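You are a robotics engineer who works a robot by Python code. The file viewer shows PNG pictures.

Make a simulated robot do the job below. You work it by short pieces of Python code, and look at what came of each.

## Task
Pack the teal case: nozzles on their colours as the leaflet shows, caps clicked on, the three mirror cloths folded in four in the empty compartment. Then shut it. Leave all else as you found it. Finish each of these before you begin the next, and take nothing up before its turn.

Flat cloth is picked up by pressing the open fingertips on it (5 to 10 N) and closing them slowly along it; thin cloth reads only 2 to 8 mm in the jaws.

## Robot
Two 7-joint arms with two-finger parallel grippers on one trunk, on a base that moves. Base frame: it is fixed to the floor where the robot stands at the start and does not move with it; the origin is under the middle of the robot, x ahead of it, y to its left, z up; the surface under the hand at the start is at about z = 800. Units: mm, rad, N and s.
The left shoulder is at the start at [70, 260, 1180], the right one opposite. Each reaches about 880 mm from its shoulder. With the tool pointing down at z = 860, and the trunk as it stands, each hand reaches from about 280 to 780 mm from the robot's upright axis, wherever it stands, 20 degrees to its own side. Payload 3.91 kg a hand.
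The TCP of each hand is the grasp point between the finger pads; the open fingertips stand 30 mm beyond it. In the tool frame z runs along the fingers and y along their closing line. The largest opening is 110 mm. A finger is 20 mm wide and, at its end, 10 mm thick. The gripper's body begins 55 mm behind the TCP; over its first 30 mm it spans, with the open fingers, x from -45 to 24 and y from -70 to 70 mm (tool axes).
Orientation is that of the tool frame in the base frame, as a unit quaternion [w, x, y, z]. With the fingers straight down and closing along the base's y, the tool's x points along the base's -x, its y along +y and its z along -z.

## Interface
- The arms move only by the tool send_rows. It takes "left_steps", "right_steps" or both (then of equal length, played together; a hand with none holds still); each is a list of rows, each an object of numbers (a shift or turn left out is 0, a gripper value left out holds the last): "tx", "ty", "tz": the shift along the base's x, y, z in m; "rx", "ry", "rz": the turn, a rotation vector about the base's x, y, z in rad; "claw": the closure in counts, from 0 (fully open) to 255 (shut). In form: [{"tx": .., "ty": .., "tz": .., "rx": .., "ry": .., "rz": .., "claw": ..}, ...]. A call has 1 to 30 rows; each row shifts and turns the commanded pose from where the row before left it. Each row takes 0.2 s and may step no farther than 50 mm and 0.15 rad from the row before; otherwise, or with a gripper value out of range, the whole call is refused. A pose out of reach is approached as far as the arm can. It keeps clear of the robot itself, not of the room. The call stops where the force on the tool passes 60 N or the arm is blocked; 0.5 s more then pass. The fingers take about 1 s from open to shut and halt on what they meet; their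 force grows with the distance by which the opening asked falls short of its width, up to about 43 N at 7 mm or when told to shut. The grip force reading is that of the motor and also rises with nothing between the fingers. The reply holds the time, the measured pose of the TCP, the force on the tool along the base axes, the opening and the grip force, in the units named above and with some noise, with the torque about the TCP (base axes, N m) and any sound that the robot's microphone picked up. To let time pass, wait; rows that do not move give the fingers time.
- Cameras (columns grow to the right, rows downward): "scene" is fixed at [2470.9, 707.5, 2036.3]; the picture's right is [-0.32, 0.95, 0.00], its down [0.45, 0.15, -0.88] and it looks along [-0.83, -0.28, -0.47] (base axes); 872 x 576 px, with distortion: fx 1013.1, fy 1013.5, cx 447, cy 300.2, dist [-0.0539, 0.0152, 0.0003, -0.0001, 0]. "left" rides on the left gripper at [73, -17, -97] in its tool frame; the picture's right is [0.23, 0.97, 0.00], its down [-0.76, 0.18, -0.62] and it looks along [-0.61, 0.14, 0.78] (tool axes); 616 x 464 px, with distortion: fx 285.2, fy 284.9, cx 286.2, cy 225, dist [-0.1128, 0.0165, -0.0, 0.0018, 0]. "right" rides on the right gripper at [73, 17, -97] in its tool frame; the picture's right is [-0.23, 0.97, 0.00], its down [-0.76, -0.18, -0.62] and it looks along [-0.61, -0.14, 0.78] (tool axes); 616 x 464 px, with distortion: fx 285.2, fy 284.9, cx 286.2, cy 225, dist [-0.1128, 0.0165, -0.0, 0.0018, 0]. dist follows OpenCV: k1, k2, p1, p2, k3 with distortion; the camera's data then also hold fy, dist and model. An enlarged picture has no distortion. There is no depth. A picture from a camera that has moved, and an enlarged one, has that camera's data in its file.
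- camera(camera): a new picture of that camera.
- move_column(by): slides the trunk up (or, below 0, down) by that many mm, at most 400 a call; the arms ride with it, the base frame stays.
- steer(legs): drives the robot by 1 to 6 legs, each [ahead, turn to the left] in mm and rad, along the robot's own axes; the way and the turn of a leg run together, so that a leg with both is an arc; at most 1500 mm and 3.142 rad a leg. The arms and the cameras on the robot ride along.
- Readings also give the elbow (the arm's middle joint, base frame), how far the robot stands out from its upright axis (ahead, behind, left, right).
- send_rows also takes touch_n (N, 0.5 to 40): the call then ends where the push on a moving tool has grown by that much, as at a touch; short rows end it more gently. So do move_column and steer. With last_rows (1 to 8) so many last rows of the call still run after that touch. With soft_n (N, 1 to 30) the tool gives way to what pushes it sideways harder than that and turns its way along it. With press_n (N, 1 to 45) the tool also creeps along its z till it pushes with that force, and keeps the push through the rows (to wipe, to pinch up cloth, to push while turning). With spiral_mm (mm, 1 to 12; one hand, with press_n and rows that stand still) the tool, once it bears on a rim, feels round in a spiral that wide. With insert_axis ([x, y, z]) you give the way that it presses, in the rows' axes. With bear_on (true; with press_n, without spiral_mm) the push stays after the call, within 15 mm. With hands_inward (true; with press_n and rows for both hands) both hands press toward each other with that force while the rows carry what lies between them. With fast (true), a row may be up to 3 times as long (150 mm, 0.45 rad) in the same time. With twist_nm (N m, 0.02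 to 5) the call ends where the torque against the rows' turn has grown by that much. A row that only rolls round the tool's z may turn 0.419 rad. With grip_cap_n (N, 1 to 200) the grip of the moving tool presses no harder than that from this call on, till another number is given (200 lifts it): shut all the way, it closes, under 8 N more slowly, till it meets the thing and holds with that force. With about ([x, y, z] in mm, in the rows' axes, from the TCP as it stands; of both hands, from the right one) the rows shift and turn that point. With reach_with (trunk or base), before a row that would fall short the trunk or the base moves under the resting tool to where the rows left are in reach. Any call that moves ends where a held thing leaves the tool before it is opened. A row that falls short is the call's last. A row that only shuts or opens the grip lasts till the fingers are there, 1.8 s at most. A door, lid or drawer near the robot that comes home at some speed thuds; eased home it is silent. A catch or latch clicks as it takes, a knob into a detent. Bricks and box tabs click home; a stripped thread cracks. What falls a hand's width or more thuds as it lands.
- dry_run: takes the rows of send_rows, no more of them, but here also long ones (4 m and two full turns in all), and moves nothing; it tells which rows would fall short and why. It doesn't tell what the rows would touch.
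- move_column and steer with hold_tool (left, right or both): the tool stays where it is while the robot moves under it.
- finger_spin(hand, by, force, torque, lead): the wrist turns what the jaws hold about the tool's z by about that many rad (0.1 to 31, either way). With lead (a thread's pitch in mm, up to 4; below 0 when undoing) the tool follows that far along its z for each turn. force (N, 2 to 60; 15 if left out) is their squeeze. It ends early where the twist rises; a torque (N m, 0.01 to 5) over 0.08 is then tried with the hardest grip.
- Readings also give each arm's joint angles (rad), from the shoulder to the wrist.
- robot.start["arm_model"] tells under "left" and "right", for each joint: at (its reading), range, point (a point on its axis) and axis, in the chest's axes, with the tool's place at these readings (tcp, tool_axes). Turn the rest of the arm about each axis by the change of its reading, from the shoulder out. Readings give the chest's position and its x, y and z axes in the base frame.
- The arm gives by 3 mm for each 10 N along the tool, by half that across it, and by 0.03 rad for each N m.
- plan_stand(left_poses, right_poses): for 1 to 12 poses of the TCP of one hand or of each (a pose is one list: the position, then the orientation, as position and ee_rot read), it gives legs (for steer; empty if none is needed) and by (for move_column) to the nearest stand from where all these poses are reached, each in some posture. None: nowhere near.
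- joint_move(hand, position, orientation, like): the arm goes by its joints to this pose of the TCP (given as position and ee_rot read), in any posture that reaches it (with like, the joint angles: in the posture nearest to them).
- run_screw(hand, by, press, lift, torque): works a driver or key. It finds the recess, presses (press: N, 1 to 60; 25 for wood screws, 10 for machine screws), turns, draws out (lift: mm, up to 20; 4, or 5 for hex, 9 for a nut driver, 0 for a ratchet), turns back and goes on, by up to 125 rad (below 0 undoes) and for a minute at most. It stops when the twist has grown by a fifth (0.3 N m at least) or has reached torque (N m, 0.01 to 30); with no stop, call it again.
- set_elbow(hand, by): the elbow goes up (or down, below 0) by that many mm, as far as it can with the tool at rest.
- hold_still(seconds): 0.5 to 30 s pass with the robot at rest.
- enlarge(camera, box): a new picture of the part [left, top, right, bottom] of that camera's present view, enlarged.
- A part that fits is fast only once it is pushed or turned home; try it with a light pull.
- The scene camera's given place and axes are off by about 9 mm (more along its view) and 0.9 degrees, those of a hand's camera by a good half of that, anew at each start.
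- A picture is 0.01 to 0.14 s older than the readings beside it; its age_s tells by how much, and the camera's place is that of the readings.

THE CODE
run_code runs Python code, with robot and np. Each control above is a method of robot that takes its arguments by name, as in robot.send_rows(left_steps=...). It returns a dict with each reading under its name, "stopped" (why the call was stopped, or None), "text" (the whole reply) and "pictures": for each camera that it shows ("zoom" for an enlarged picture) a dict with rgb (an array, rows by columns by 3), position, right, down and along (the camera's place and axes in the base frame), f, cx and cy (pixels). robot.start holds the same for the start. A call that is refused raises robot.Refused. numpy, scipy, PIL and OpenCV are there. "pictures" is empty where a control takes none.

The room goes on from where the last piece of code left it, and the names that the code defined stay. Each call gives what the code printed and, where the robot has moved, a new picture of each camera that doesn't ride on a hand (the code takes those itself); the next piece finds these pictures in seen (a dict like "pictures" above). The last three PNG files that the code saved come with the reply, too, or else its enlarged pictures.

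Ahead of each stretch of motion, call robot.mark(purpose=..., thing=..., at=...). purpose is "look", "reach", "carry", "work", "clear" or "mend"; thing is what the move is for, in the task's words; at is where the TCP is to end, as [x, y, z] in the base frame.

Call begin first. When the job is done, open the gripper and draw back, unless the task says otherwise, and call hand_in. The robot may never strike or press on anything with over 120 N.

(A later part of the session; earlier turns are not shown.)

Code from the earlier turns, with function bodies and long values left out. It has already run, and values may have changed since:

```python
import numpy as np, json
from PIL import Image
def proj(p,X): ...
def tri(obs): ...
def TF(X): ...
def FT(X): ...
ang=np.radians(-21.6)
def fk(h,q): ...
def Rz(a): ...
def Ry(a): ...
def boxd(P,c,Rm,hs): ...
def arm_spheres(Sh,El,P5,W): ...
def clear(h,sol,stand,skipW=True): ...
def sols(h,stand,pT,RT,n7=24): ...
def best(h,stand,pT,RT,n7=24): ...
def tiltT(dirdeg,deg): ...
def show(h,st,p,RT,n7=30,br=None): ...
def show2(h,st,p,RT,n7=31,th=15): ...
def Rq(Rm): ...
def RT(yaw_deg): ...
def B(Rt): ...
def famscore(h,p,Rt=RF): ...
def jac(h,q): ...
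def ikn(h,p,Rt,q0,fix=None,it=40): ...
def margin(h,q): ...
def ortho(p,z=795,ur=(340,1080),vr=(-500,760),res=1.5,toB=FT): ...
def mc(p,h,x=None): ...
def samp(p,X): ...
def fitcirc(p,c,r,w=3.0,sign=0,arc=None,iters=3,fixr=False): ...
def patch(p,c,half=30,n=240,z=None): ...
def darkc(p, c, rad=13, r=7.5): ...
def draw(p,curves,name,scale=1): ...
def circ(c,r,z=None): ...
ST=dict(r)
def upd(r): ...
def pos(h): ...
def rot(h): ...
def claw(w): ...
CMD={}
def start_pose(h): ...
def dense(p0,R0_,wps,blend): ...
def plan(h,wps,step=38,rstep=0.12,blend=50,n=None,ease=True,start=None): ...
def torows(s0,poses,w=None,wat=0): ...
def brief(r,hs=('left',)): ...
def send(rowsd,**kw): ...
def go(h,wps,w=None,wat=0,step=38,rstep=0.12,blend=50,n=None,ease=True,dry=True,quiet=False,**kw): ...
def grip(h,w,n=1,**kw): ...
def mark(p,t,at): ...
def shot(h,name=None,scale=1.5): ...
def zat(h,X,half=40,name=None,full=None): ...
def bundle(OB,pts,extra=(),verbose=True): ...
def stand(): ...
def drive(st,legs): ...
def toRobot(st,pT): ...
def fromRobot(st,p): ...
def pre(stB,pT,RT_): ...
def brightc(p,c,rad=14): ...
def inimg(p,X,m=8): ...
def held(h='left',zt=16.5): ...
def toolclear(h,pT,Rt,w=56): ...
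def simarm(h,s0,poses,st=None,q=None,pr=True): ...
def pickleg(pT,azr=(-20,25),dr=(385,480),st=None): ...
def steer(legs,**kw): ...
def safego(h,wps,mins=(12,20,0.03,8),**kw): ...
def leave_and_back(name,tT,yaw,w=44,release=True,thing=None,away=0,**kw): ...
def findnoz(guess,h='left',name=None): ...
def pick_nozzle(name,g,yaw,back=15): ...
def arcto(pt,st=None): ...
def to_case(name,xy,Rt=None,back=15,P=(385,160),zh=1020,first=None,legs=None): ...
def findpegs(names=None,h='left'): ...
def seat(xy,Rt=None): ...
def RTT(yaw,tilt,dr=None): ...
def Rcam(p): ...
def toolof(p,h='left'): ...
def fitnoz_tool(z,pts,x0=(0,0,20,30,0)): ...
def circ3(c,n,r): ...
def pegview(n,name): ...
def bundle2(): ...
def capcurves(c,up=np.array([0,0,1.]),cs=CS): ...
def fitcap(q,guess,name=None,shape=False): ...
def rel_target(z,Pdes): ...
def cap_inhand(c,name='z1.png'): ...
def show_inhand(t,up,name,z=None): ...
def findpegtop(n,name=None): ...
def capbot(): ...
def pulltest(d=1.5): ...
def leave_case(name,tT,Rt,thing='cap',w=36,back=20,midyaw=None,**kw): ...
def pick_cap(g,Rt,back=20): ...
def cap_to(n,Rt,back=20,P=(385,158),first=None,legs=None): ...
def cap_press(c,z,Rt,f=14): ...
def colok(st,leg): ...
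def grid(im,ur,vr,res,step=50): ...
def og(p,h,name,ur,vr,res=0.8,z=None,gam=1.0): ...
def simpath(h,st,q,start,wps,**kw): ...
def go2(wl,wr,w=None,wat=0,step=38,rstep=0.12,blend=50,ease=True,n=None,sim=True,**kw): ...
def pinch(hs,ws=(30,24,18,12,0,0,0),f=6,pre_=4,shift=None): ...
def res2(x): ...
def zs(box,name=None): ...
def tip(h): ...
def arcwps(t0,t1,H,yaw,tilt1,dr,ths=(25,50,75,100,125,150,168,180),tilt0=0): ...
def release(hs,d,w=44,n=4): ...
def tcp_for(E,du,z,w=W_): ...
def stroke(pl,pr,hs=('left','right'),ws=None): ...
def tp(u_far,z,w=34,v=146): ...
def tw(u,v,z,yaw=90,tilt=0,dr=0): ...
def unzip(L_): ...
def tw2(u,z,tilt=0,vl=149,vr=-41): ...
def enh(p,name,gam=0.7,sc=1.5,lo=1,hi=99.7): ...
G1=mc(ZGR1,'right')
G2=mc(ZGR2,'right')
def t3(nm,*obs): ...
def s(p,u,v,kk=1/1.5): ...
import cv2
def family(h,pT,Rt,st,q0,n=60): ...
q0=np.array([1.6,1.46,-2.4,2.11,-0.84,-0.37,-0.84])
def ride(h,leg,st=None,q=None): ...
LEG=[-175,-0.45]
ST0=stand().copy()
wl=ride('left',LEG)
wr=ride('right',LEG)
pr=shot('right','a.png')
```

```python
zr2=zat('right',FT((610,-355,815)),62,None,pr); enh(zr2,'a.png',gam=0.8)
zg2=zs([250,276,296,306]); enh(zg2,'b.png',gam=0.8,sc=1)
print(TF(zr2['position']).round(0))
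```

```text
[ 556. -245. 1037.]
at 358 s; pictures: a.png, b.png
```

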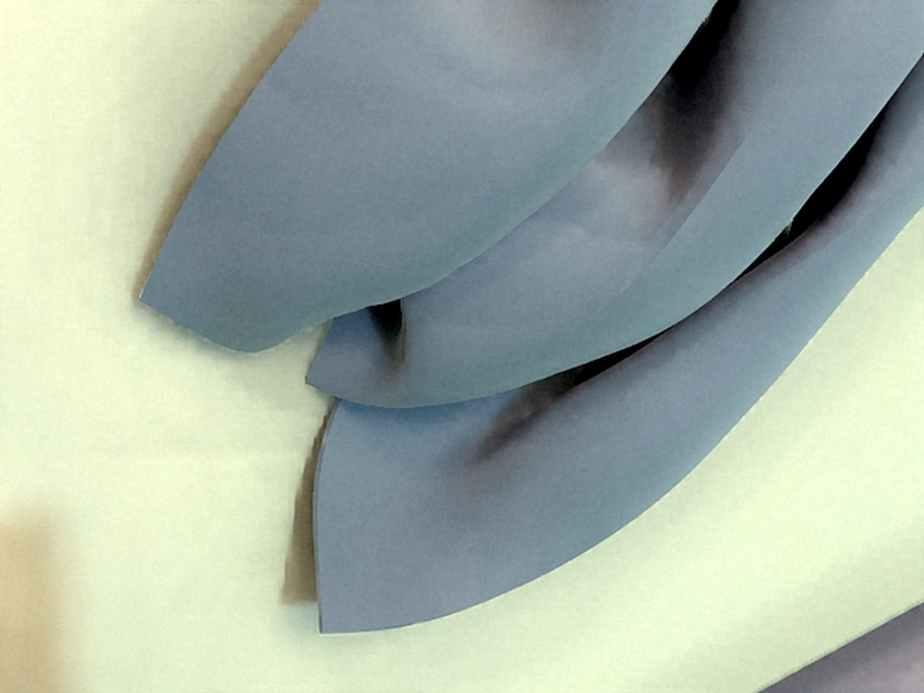

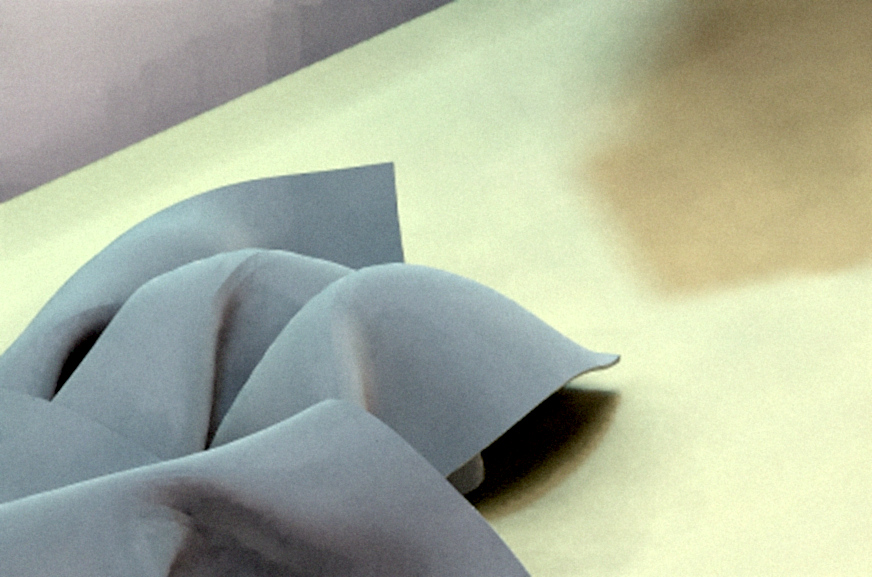

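```python
G4=mc(zr2,'right')
C_=t3('C',s(G4,322,632),(zg2,393,163),s(G1,155,546))
D_=t3('D',s(G4,140,297),(zg2,620,357))
def oncurve(p1,uv,p2,curve):
    cv_=np.array(curve,float); t=np.linspace(0,len(cv_)-1,400); P=np.c_[np.interp(t,range(len(cv_)),cv_[:,0]),np.interp(t,range(len(cv_)),cv_[:,1])]
    best=min(((tri([(p1,*uv),(p2,*x)]),x) for x in P),key=lambda a:a[0][1][0]); return TF(best[0][0]).round(1),best[0][1],best[1].round(0)
cur=[(393,163),(340,169),(300,173),(260,179),(220,188),(185,200),(150,218),(115,243),(80,275),(40,315),(0,358)]
for uv in ((390,628),(450,615),(510,592),(570,562),(680,480),(780,370)): print('CA',oncurve(G4,np.array(uv)/1.5,zg2,cur))
cur=np.array([(155,546),(170,527),(190,505),(210,493),(228,487)])/1.5
for uv in ((318,570),(316,520),(322,440),(338,402)): print('CD',oncurve(G4,np.array(uv)/1.5,G1,cur),oncurve(G4,np.array(uv)/1.5,zg2,[(393,163),(398,220),(403,262),(410,330)]))
t3('midtip',s(G4,307,381),s(G1,229,467),s(G2,262,358))
cur=[(355,269),(320,258),(280,250),(250,249),(200,260),(150,282),(125,302),(90,350),(50,400)]
for uv in ((400,407),(470,400),(560,375),(660,332)): print('mid',oncurve(G4,np.array(uv)/1.5,zg2,cur))
og(zr2,'right','a.png',(550,680),(-410,-290),res=0.2,z=815,gam=0.7);
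```

```text
C [ 579.3 -375.8  827. ] [0.8, 1.7, 1.9]
D [ 580.1 -316.5  808.6] [1.2, 1.2]
CA (array([ 588.1, -384. ,  825.5]), [0.0, 0.0], array([316., 171.]))
CA (array([ 596.7, -387.7,  826.3]), [0.0, 0.0], array([263., 179.]))
CA (array([ 605.7, -389.5,  827.1]), [0.0, 0.0], array([215., 190.]))
CA (array([ 615.3, -391.1,  826.5]), [0.0, 0.0], array([167., 209.]))
CA (array([ 635.9, -394.5,  818.1]), [0.0, 0.0], array([ 66., 289.]))
CA (array([ 653.6, -388.1,  816. ]), [0.0, 0.0], array([ 10., 347.]))
CD (array([ 586.8, -385.6,  792.6]), [0.2, 0.2], array([103., 364.])) (array([ 583.1, -368.5,  822.4]), [0.0, 0.0], array([396., 202.]))
CD (array([ 590. , -375.9,  793.5]), [0.0, 0.0], array([115., 350.])) (array([ 587. , -363.4,  817. ]), [0.0, 0.0], array([401., 247.]))
CD (array([ 596.9, -363.7,  792.6]), [0.0, 0.0], array([135., 332.])) (array([ 593.9, -354.4,  811.8]), [0.0, 0.0], array([407., 302.]))
CD (array([ 601.4, -358.6,  794.4]), [0.0, 0.0], array([146., 327.])) (array([ 597.8, -349.2,  814.6]), [0.0, 0.0], array([407., 305.]))
midtip [ 598.2 -347.4  805.7] [1.5, 1.2, 0.3]
mid (array([ 604.2, -353.2,  822.5]), [0.9, 0.9], array([355., 269.]))
mid (array([ 611.2, -355.6,  827.2]), [0.0, 0.0], array([317., 257.]))
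mid (array([ 621.4, -358.1,  832.1]), [0.0, 0.0], array([258., 249.]))
mid (array([ 633.9, -360.5,  833.5]), [0.0, 0.0], array([191., 264.]))
at 358 s; pictures: a.png
```

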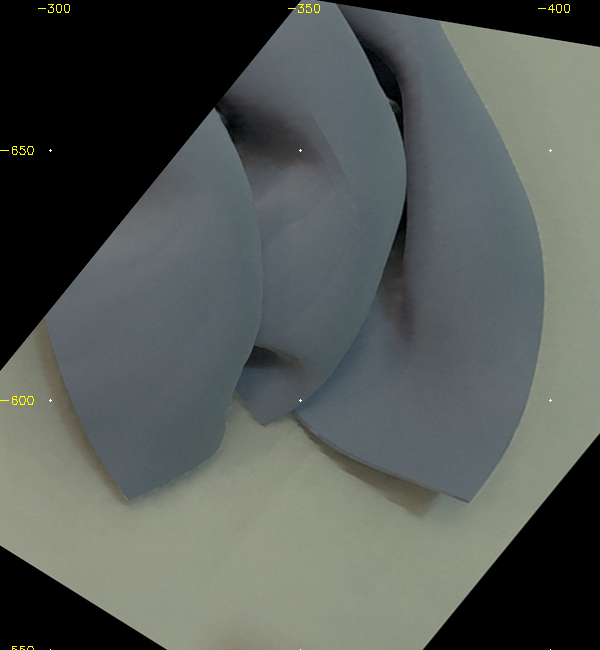

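```python
YC=-28; ex=np.array([np.cos(np.radians(YC)),np.sin(np.radians(YC))]); ey=np.array([-ex[1],ex[0]])
GC=C_[:2]+12*ex+4*ey; print(GC)
mark('reach','grey mirror cloth',tw(*GC,806,YC)[0])
safego('right',[tw(GC[0]-8,GC[1]+6,885,YC+12),tw(*GC,852,YC)],w=30)
pr=shot('right','a.png'); zr3=zat('right',FT((*GC,825)),70,None,pr); G5=mc(zr3,'right')
im=(255*(zr3['rgb']/255.)**0.7).astype(np.uint8); im=cv2.resize(im,None,fx=1.5,fy=1.5)
for sgn in (1,-1):
  for zz,col in ((827,(255,255,0)),(806,(255,0,0))):
    P=[proj(G5,FT((*(GC+a*ex+sgn*b*ey),zz)))[0]*1.5 for a,b in ((-10,15),(10,15),(10,25),(-10,25))]
    cv2.polylines(im,[np.int32(P)],True,col,1)
u,v=proj(G5,FT(C_))[0]*1.5; cv2.circle(im,(int(u),int(v)),4,(0,255,0),1)
Image.fromarray(im).save('b.png')
```

```text
[ 591.8 -377.9]
sim arm,trunk,joint,tool [16.14, 215.59, 0.28, 19.38] q [1.49, 0.43, -1.96, 1.06, -1.16, 0.14, -0.97]
right T [ 591.6 -378.5  881.4] F [-0.2, -0.1, 0.1] w 30.2 g 0.0 q [1.48, 0.426, -1.936, 1.049, -1.178, 0.12, -0.988] elT [ 373.  -347.1 1233. ]
  t 361.7 chest [288.2, 111.7, 1276.5] stopped: None ["right joints allow a turn about the tool's z of: [4.189, -2.269]"]
at 362 s; pictures: scene, a.png, b.png
```

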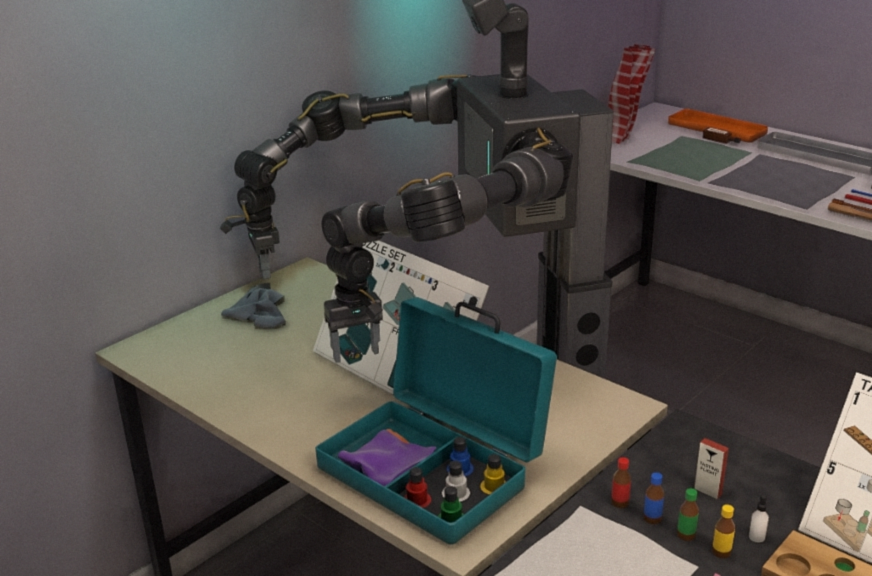

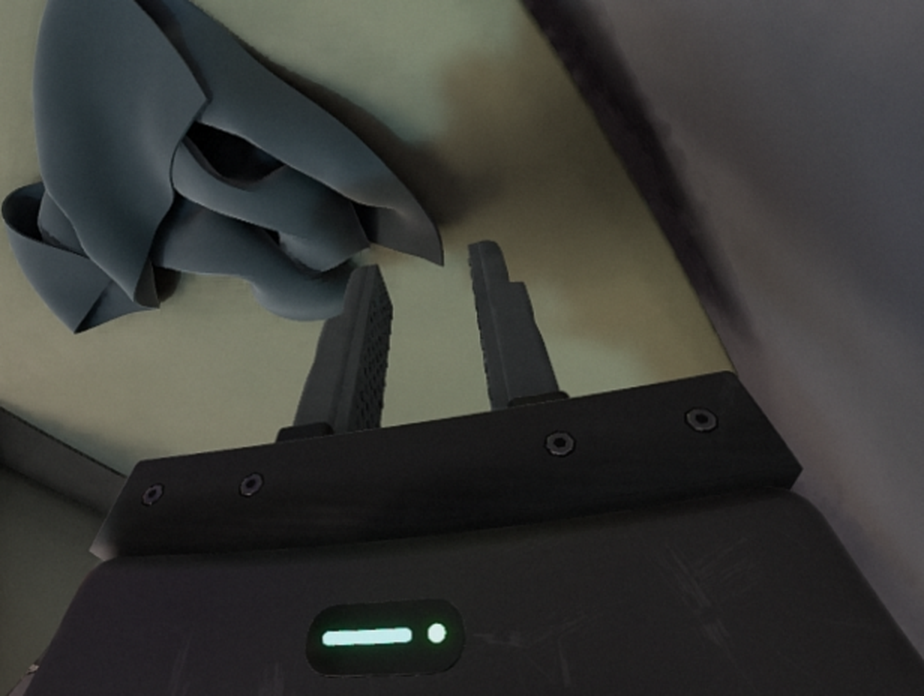

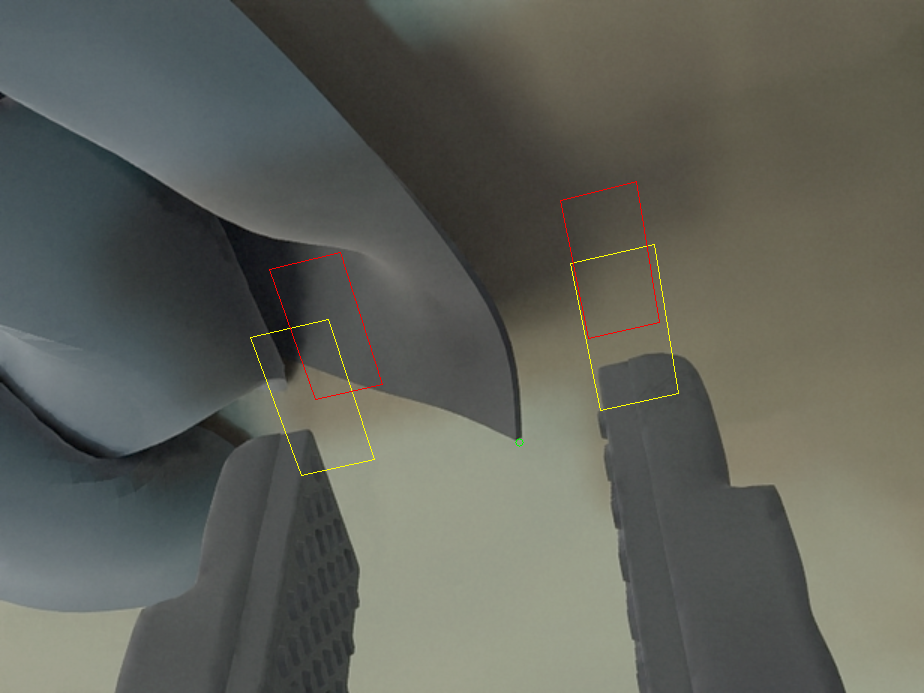

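```python
go('right',[tw(*GC,807,YC)],step=20)
r=upd(robot.send_rows(right_steps=[dict(claw=claw(w)) for w in (22,14,0,0)])); brief(r,('right',))
pr=shot('right','a.png'); zr3=zat('right',FT((*GC,820)),70,None,pr); enh(zr3,'b.png')
```

```text
right T [ 591.5 -378.3  836.5] F [0.0, -0.1, 0.0] w 30.2 g 0.1 q [1.398, 0.382, -1.96, 0.939, -1.108, 0.127, -1.033] elT [ 381.7 -333.9 1203. ]
  t 362.7 chest [288.2, 111.6, 1276.5] stopped: None ["right joints allow a turn about the tool's z of: [4.363, -2.269]"]
right T [ 591.8 -378.   837.2] F [0.0, 0.2, 1.2] w 1.8 g 43.2 q [1.398, 0.38, -1.96, 0.935, -1.11, 0.127, -1.033] elT [ 382.7 -333.6 1203. ]
  t 369.1 chest [288.2, 111.9, 1276.5] stopped: None ["right joints allow a turn about the tool's z of: [4.363, -2.269]"]
at 369 s; pictures: scene, a.png, b.png
```

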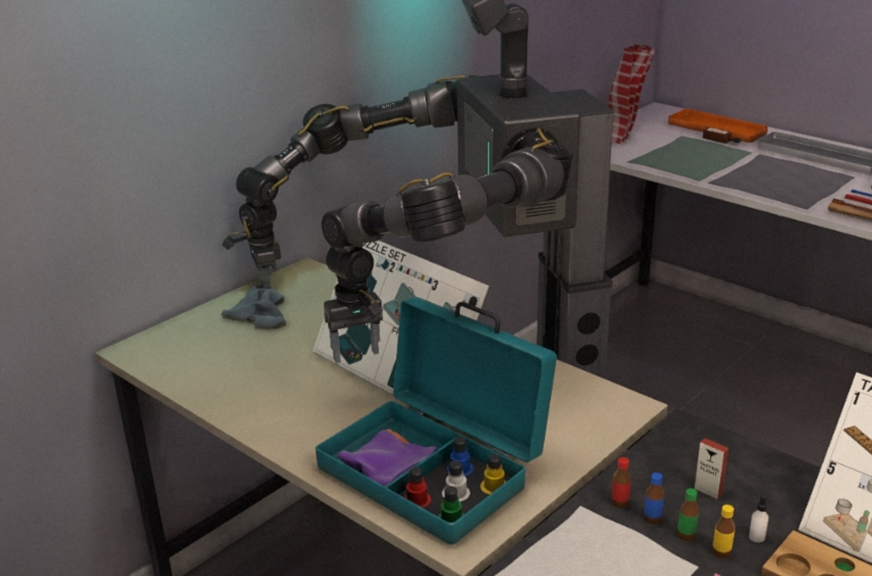

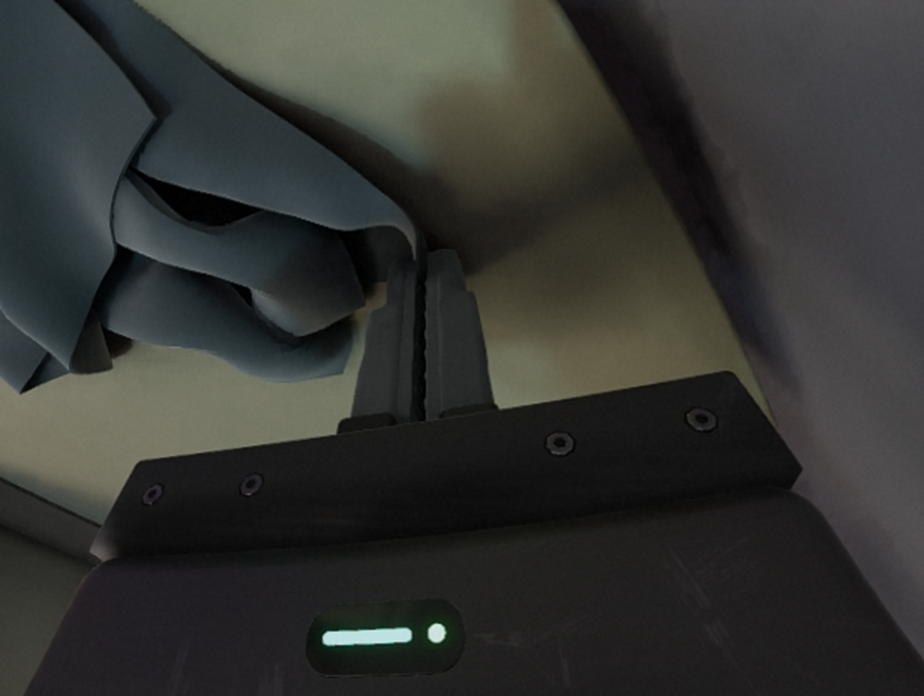

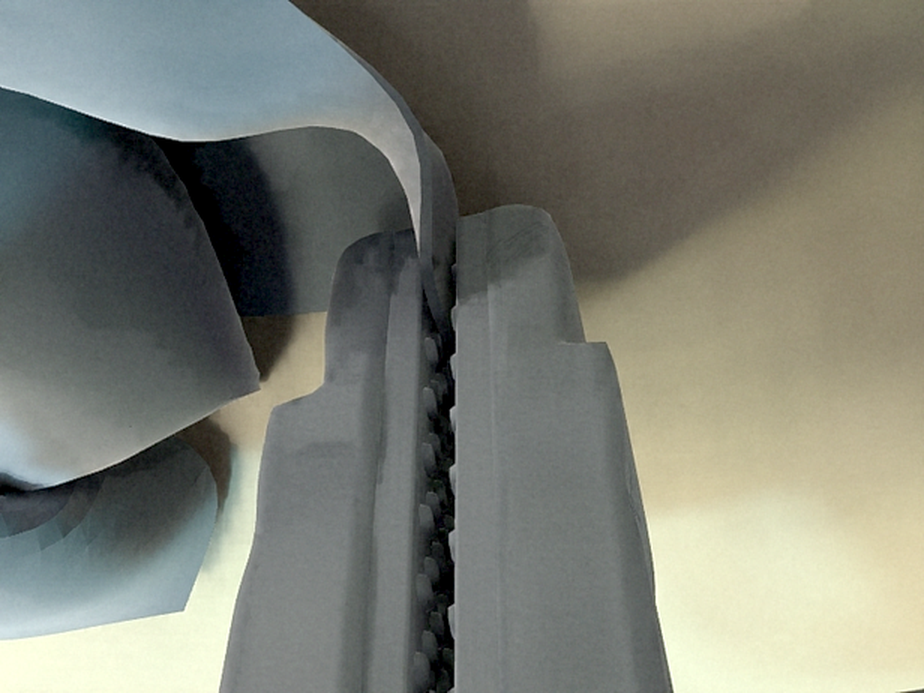

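```python
CMD.clear()
HANG=(890,-100,1225)
wp=pre(ST0,HANG,RT(90)); print(TF(wp[0]))
mark('carry','grey mirror cloth',FT(HANG))
wps=[tw(600,-365,900,-20),tw(615,-310,1060,20),wp]
safego('right',wps,step=34,blend=80)
pr=shot('right','a.png'); pl=shot('left','b.png'); zg=zs([170,170,400,322],'c.png')
```

```text
[ 565.2 -231.7 1225. ]
sim arm,trunk,joint,tool [46.31, 184.51, 0.14, 23.45] q [2.29, 0.37, -2.03, 1.69, -1.32, 0.64, -2.01]
right T [ 564.8 -231.8 1225.1] F [-0.1, 0.0, -0.1] w 1.8 g 43.2 q [2.318, 0.354, -2.086, 1.702, -1.265, 0.658, -1.995] elT [ 321.7 -285.6 1513. ]
  t 372.9 chest [287.9, 111.9, 1276.3] stopped: None ["right joints allow a turn about the tool's z of: [5.061, -1.047]"]
at 374 s; pictures: scene, a.png, b.png, c.png
```

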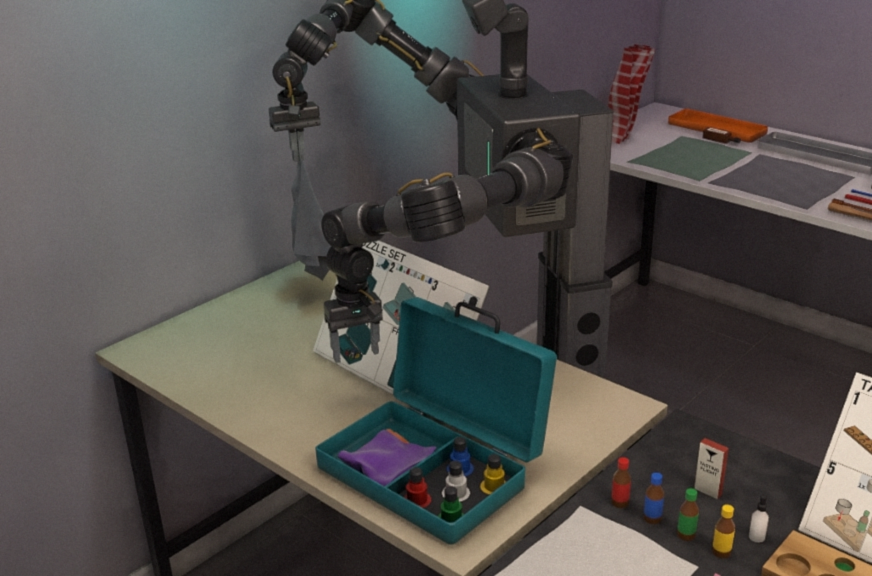

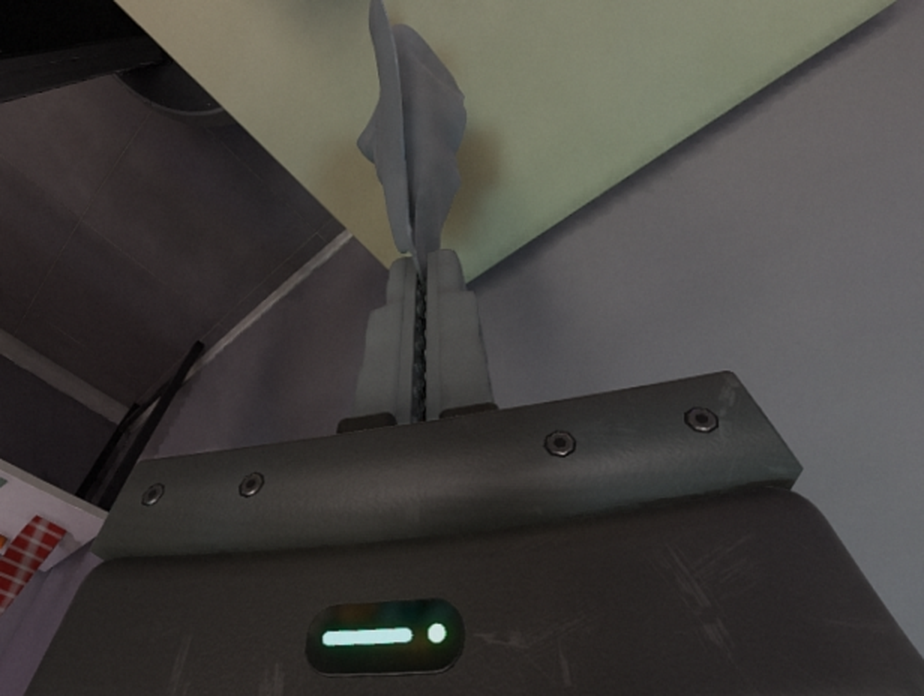

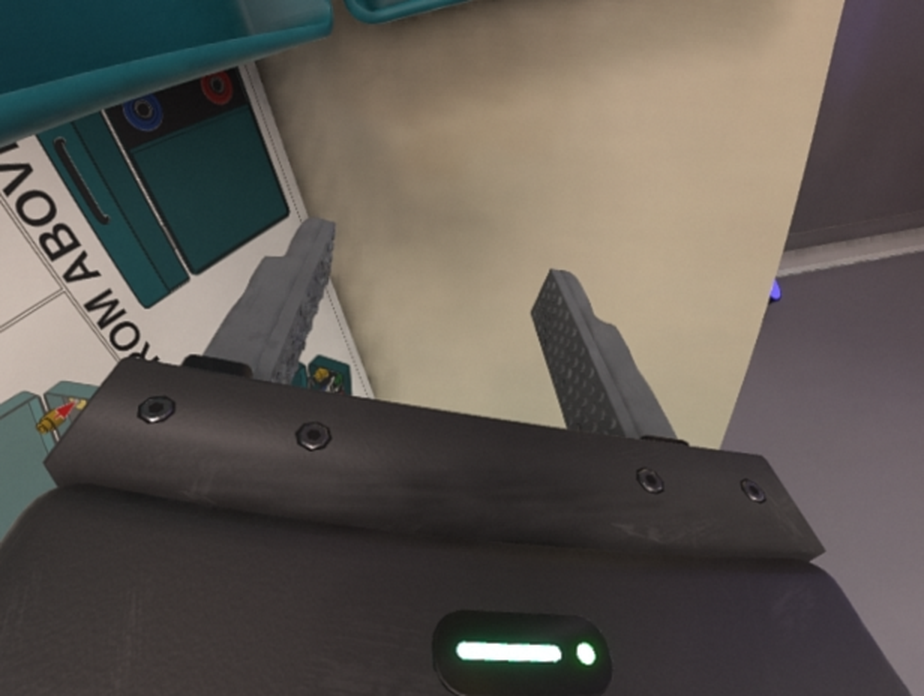

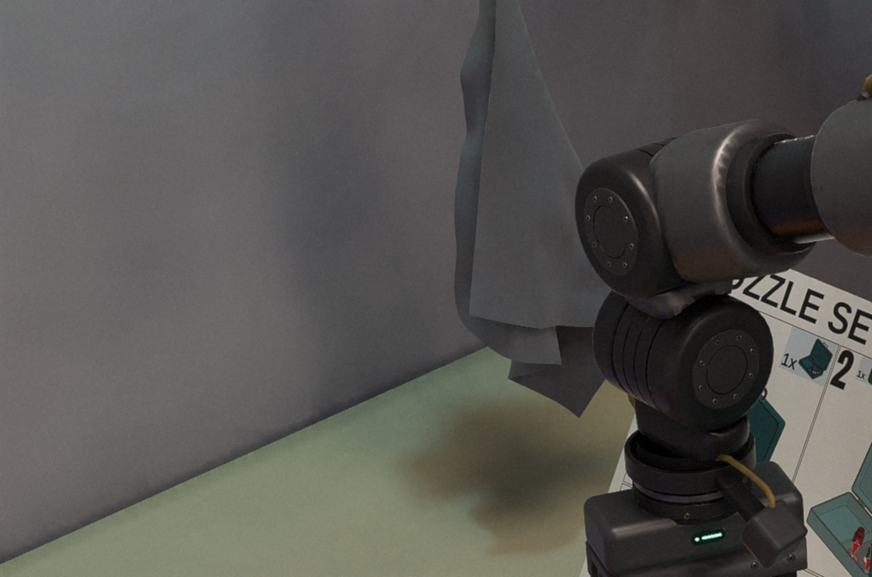

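```python
leg=arcto(ST0[:2]); print(leg,drive(stand(),[leg]).round(2),ST0.round(2),colok(stand(),leg))
leg=[174.,0.45]; print(drive(stand(),[leg]).round(2),colok(stand(),leg),ride('left',leg)[:2],ride('right',leg)[:2])
assert ride('left',leg)[0].min()>15
steer([leg]); CMD.clear(); print(stand().round(2))
pr=shot('right','a.png'); zg=zs([150,170,400,420],'b.png')
```

```text
[178.3626159122271, 0.4565029717791358] [ 393.1  150.8   -0.1 1276.3] [ 393.1  150.8   -0.1 1276.5] True
[ 388.9  151.7   -0.1 1276.3] True (array([102.,  18.]), array([921., 402., 965.])) (array([106., 190.]), array([ 886.,  -99., 1225.]))
stand [389.5 150.1] -7.0 stopped None L [922.9 398.8 964.5] R [ 885.9 -101.6 1225.1]
[ 389.5  150.1   -0.1 1276.3]
at 379 s; pictures: scene, a.png, b.png
```

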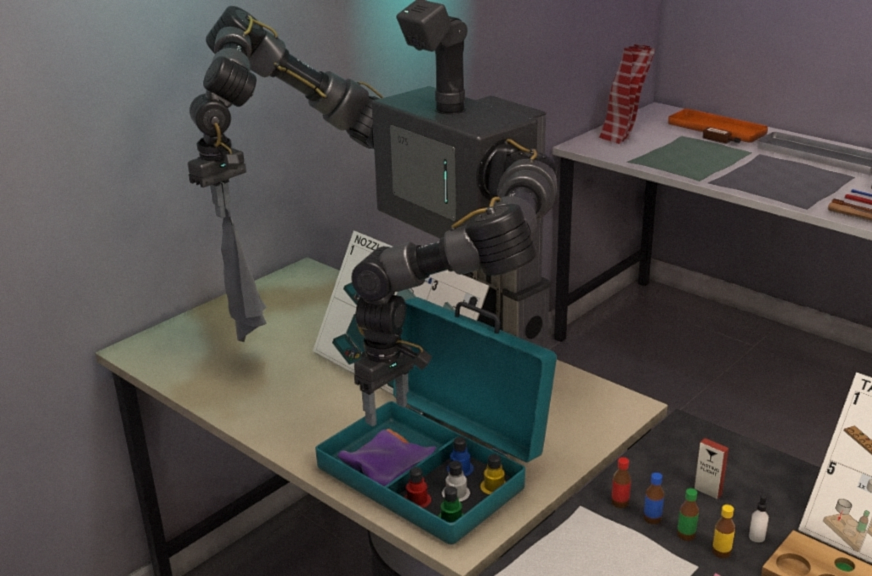

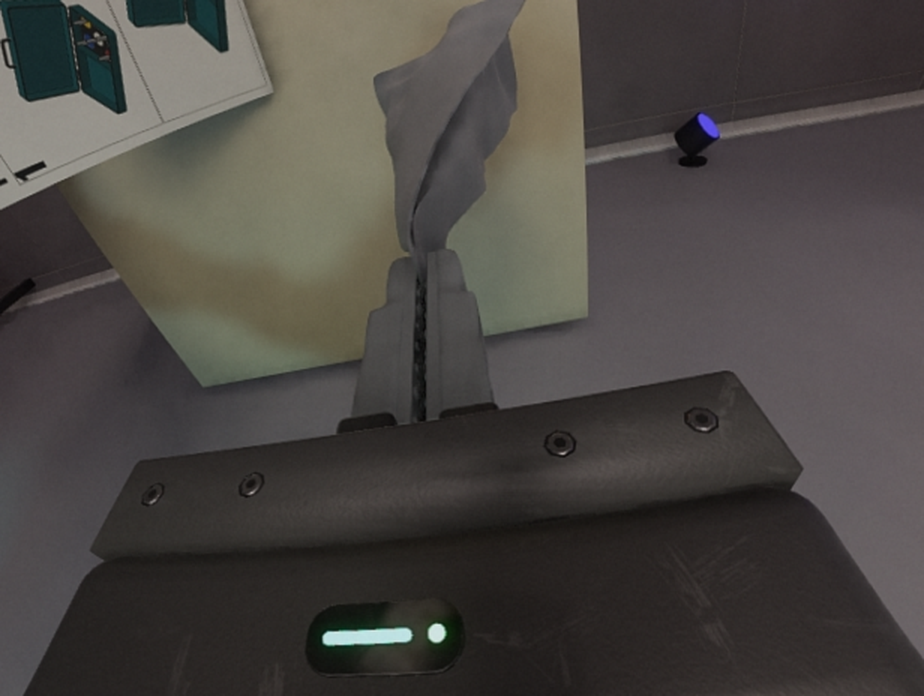

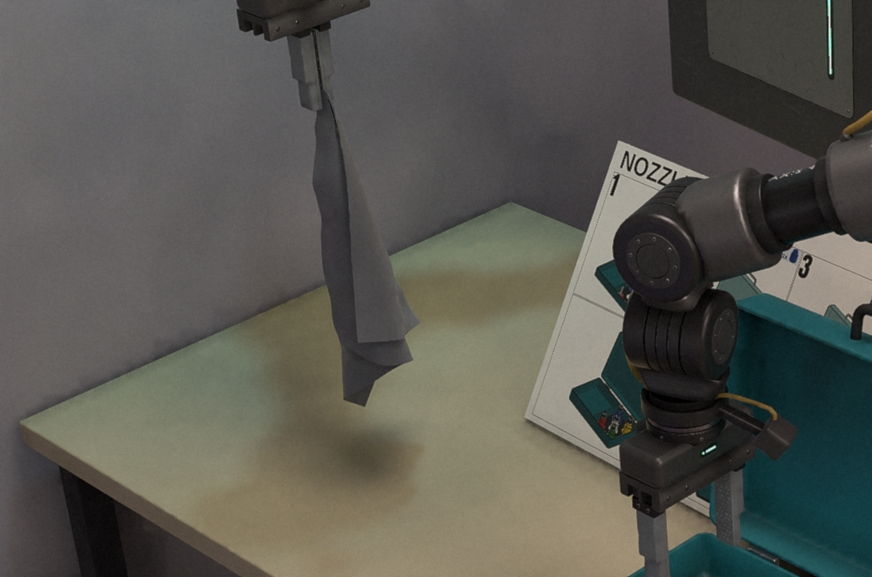

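```python
zg=zs([190,275,310,354]); enh(zg,'a.png',gam=0.7,sc=1)
pr=shot('right'); zr=zat('right',FT((886,-70,1000)),90,None,pr); enh(zr,'b.png',gam=0.8)
zg3=zs([130,195,350,350]); enh(zg3,'c.png',gam=0.7,sc=1)
```

```text
at 383 s; pictures: a.png, b.png, c.png
```

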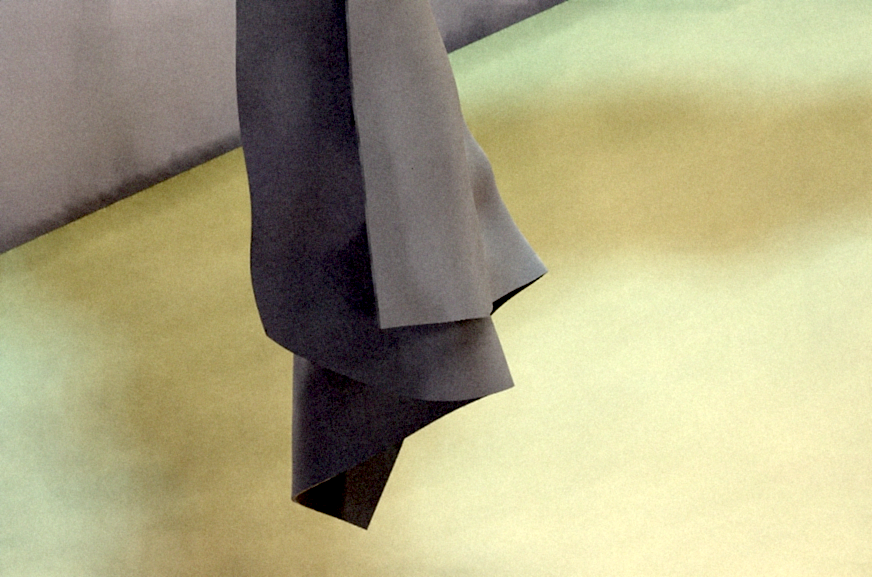

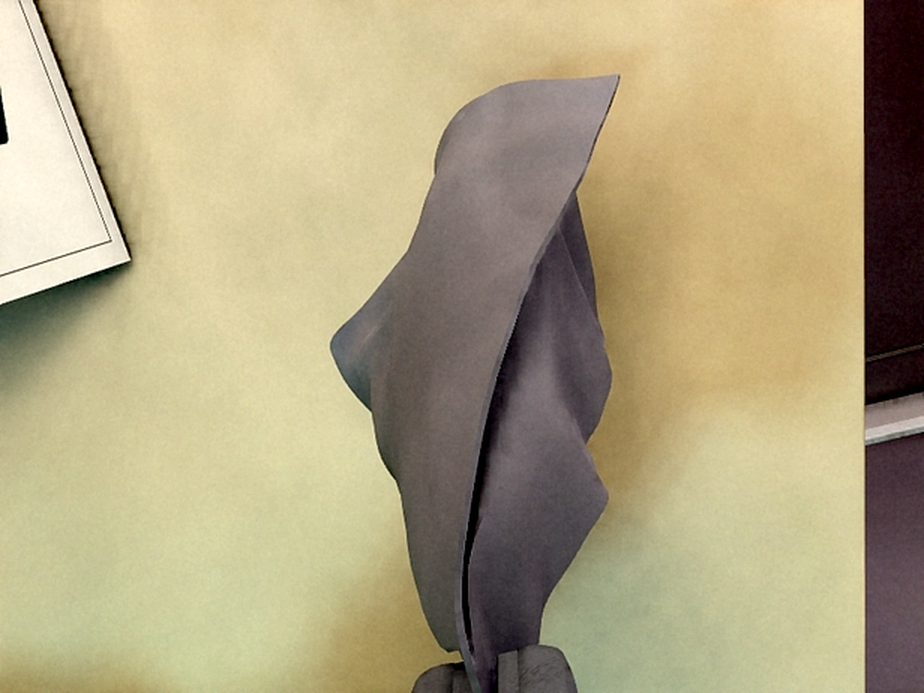

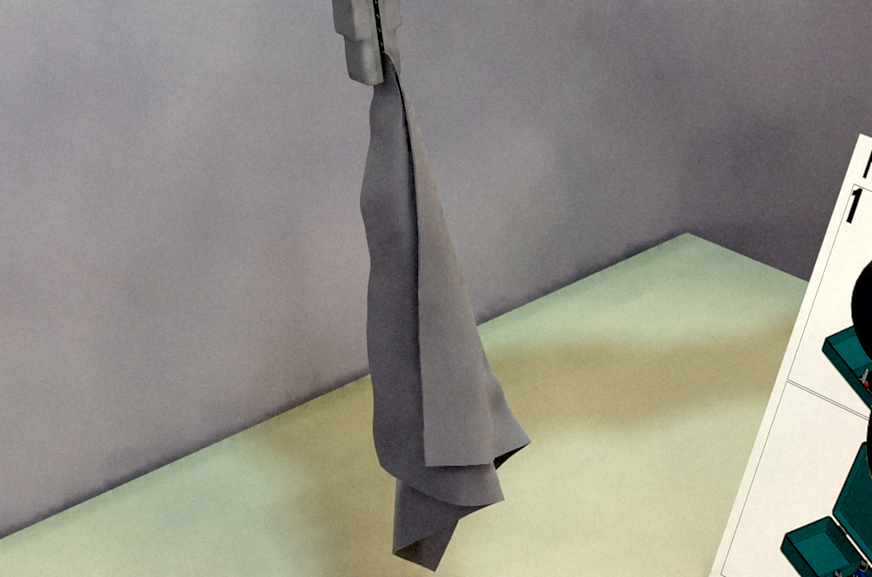

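```python
import time
ims=[]
for i in range(6):
    z=robot.enlarge(camera='right',box=[200,0,400,150])['pictures']['zoom']; ims.append(cv2.resize(z['rgb'],(308,231))); time.sleep(0.15)
im=np.vstack([np.hstack(ims[:3]),np.hstack(ims[3:])]); Image.fromarray((255*(im/255.)**0.7).astype(np.uint8)).save('a.png')
```

```text
at 387 s; pictures: a.png
```

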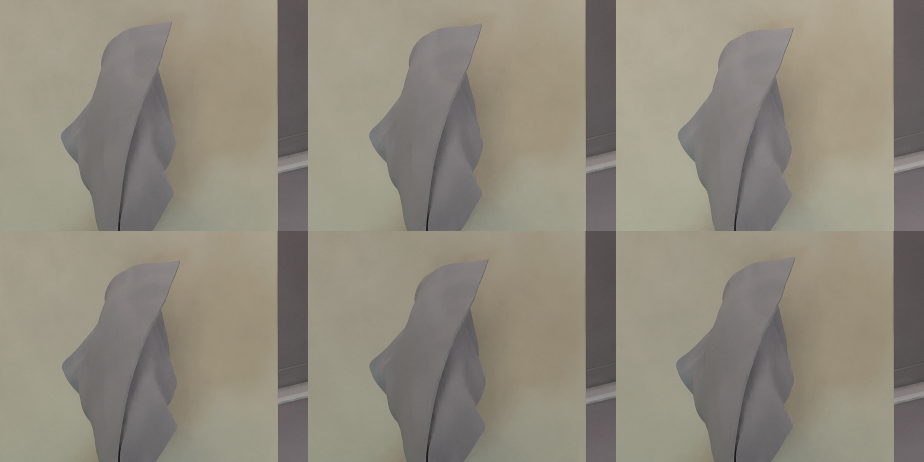

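```python
time.sleep(2)
pr=shot('right'); zr=zat('right',FT((886,-70,1000)),90,None,pr); zg=zs([190,275,310,354]); enh(zr,'b.png',gam=0.8); enh(zg,'a.png',gam=0.7,sc=1)
```

```text
at 388 s; pictures: b.png, a.png
```

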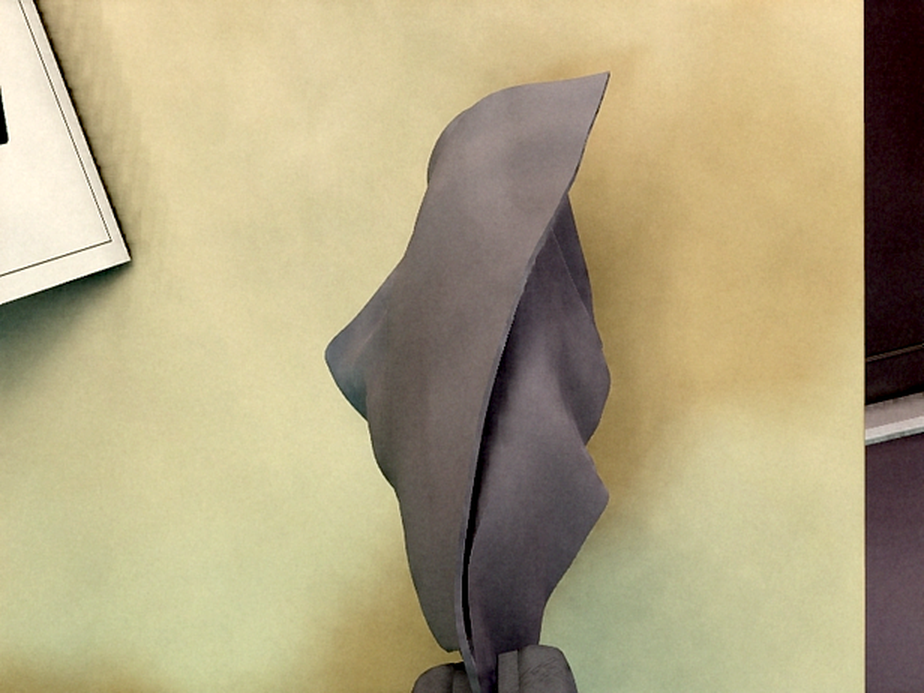

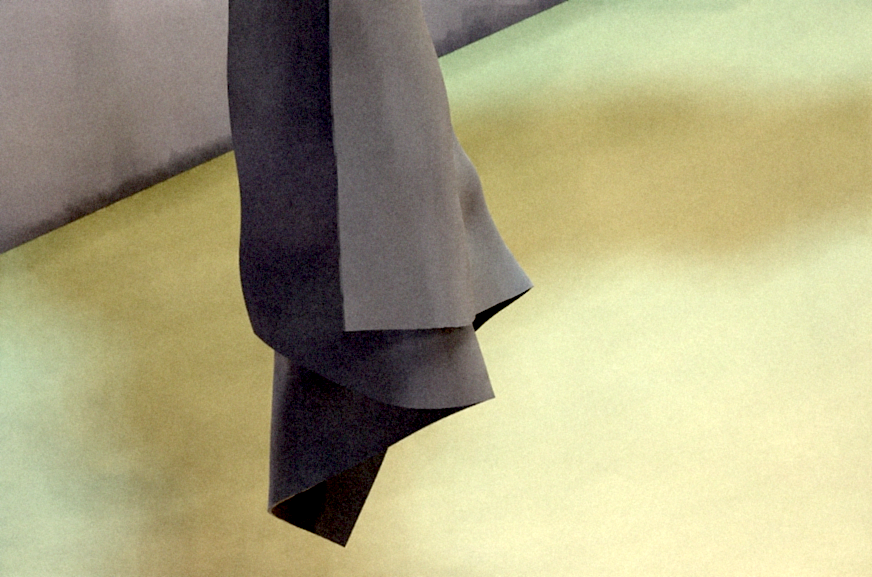

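```python
G=mc(zr,'right')
A_=t3('A',s(G,609,72),(zg,345,331))
curAB=[(345,331),(400,330),(440,329),(474,326)]
for uv in ((570,80),(520,85),(480,99),(450,122),(430,160)): print('AB',oncurve(G,np.array(uv)/1.5,zg,curAB))
curCA=[(345,331),(340,250),(337,180),(332,100),(329,0)]
for uv in ((595,118),(575,180),(548,232)): print('CA',oncurve(G,np.array(uv)/1.5,zg,curCA))
t3('bulge',s(G,326,355),(zg,533,287))
print(TF(pos('right')))
```

```text
A [933.7 -34.5 987.4] [0.3, 0.3]
AB (array([923.4, -34. , 983.3]), [0.0, 0.0], array([374., 330.]))
AB (array([909.7, -31.9, 978.5]), [0.0, 0.0], array([417., 330.]))
AB (array([897.9, -32.4, 973.6]), [0.0, 0.0], array([449., 328.]))
AB (array([887.8, -35.7, 968.8]), [0.0, 0.0], array([470., 326.]))
AB (array([879.6, -43.9, 962.6]), [0.7, 0.7], array([474., 326.]))
CA (array([ 923.6,  -40.3, 1056.6]), [0.0, 0.0], array([332., 105.]))
CA (array([ 916.2,  -49.1, 1068.8]), [0.5, 0.5], array([331.,  50.]))
CA (array([ 909.4,  -61.1, 1038.6]), [0.0, 0.0], array([333., 121.]))
bulge [822.7 -92.  934.5] [1.0, 1.0]
[ 885.9 -101.6 1225.1]
at 388 s; pictures: none, as the robot has not moved
```

```python
relA=A_-TF(pos('right'))
def rel(phi): return Rz(np.radians(phi))@relA
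for phi,hang in ((50,(880,-90,1225)),(55,(880,-72,1225)),(55,(900,-72,1225)),(40,(860,-72,1225))):
  An=np.array(hang)+rel(phi); d=np.array([np.cos(np.radians(phi)),np.sin(np.radians(phi)),0])
  s0,ps=plan('right',[(FT(hang),B(RT(90+phi)))]); print(phi,hang,An.round(0)); simarm('right',s0,ps)
  for tilt in (55,70):
    Rt=RTT(phi,tilt,phi); tipp=An+18*Rt[:,2]-11*Rt[:,0]
    wps=[tw(*(tipp-70*Rt[:,2]),phi,tilt,phi),tw(*tipp,phi,tilt,phi),tw(980,120,1050,75,25,60),tw(1060,176,1075,90,25,180)]
    for n_ in (2,4):
        s0,ps=plan('left',wps[:n_]); print('  tilt',tilt,end=' '); simarm('left',s0,ps)
```

```text
50 (880, -90, 1225) [859. -10. 987.]
sim arm,trunk,joint,tool [144.68, 177.31, 0.21, 302.55] q [2.37, 0.32, -2.16, 1.74, -1.15, 0.69, -2.79]
  tilt 55 sim arm,trunk,joint,tool [77.42, 186.34, 0.3, 79.9] q [1.45, 0.12, -1.75, 1.29, -0.71, 0.69, 0.82]
  tilt 55 sim arm,trunk,joint,tool [84.0, 179.09, 0.28, 79.9] q [1.94, 0.15, -1.99, 1.47, -1.19, -0.03, 1.44]
  tilt 70 sim arm,trunk,joint,tool [45.86, 184.08, 0.3, 80.27] q [1.33, 0.15, -1.7, 1.2, -0.6, 0.88, 0.78]
  tilt 70 sim arm,trunk,joint,tool [51.66, 178.53, 0.29, 80.31] q [1.95, 0.15, -2.0, 1.47, -1.18, -0.03, 1.44]
55 (880, -72, 1225) [852.   6. 987.]
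sim arm,trunk,joint,tool [145.29, 173.3, 0.16, 302.27] q [2.37, 0.28, -2.15, 1.74, -1.13, 0.7, -2.84]
  tilt 55 sim arm,trunk,joint,tool [69.96, 194.27, 0.3, 79.19] q [1.43, 0.21, -1.72, 1.45, -0.66, 0.56, 0.92]
  tilt 55 sim arm,trunk,joint,tool [76.91, 178.27, 0.29, 79.19] q [1.95, 0.15, -2.01, 1.48, -1.17, -0.02, 1.45]
  tilt 70 sim arm,trunk,joint,tool [36.29, 192.41, 0.3, 79.61] q [1.3, 0.26, -1.67, 1.37, -0.53, 0.74, 0.86]
  tilt 70 sim arm,trunk,joint,tool [42.67, 177.43, 0.3, 79.62] q [1.96, 0.15, -2.03, 1.48, -1.16, -0.02, 1.45]
55 (900, -72, 1225) [872.   6. 987.]
sim arm,trunk,joint,tool [146.05, 169.54, 0.11, 303.45] q [2.36, 0.24, -2.19, 1.65, -1.12, 0.73, -2.89]
  tilt 55 sim arm,trunk,joint,tool [72.54, 192.51, 0.3, 80.18] q [1.44, 0.19, -1.73, 1.36, -0.68, 0.62, 0.88]
  tilt 55 sim arm,trunk,joint,tool [79.49, 178.57, 0.29, 80.22] q [1.95, 0.15, -2.0, 1.47, -1.18, -0.03, 1.44]
  tilt 70 sim arm,trunk,joint,tool [40.07, 190.5, 0.3, 80.43] q [1.31, 0.23, -1.67, 1.27, -0.56, 0.81, 0.83]
  tilt 70 sim arm,trunk,joint,tool [46.64, 177.81, 0.3, 80.47] q [1.95, 0.15, -2.02, 1.48, -1.16, -0.02, 1.45]
40 (860, -72, 1225) [853.  10. 987.]
sim arm,trunk,joint,tool [144.54, 178.04, 0.21, 286.09] q [2.37, 0.33, -2.09, 1.82, -1.17, 0.67, -2.53]
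  tilt 55 sim arm,trunk,joint,tool [89.32, 183.47, 0.29, 80.21] q [1.49, 0.08, -1.81, 1.21, -0.81, 0.87, 0.63]
  tilt 55 sim arm,trunk,joint,tool [95.54, 180.83, 0.25, 80.21] q [1.92, 0.16, -1.95, 1.46, -1.22, -0.05, 1.42]
  tilt 70 sim arm,trunk,joint,tool [63.51, 180.36, 0.3, 80.63] q [1.39, 0.08, -1.79, 1.07, -0.74, 1.11, 0.58]
  tilt 70 sim arm,trunk,joint,tool [69.69, 181.3, 0.24, 80.67] q [1.92, 0.16, -1.94, 1.46, -1.23, -0.06, 1.42]
at 388 s; pictures: none, as the robot has not moved
```

```python
phi=45; HANG=np.array((885,-74,1225.)); An=HANG+rel(phi); tilt=70
Rt=RTT(phi,tilt,phi); tipp=An+18*Rt[:,2]-11*Rt[:,0]; print(An,tipp)
mark('reach','grey mirror cloth',tw(*tipp,phi,tilt,phi)[0])
go2([tw(935,290,985,75,25,70),tw(*(tipp-95*Rt[:,2]),phi,tilt,phi)],[(FT(HANG),B(RT(90+phi)))],w={'left':44,'right':None},blend=80)
time.sleep(2.5)
pl=shot('left','a.png'); pr=shot('right','b.png')
```

```text
[871.3   7.2 987.3] [856.7  -7.4 991.5]
sim arm,trunk,joint,tool [82.47, 189.25, 0.3, 82.75] q [1.49, 0.14, -1.91, 0.9, -0.7, 1.33, 0.58]
sim arm,trunk,joint,tool [144.84, 173.63, 0.21, 302.62] q [2.36, 0.28, -2.14, 1.71, -1.15, 0.7, -2.69]
left T [ 939.9   76.5 1034.3] F [2.2, -0.2, 0.3] w 44.6 g 0.1 q [1.487, 0.138, -1.897, 0.894, -0.728, 1.326, 0.559] elT [ 868.2  377.1 1234. ]
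right T [ 886.1  -73.3 1225.4] F [0.0, -0.1, -0.1] w 1.8 g 43.4 q [2.354, 0.284, -2.135, 1.71, -1.168, 0.696, -2.7] elT [ 690.2 -230.1 1525. ]
  t 391.7 chest [418.4, -3.6, 1275.3] stopped: None ["left joints allow a turn about the tool's z of: [5.236, -2.618]", "right joints allow a turn about the tool's z of: [5.76, -0.349]"]
at 392 s; pictures: scene, a.png, b.png
```

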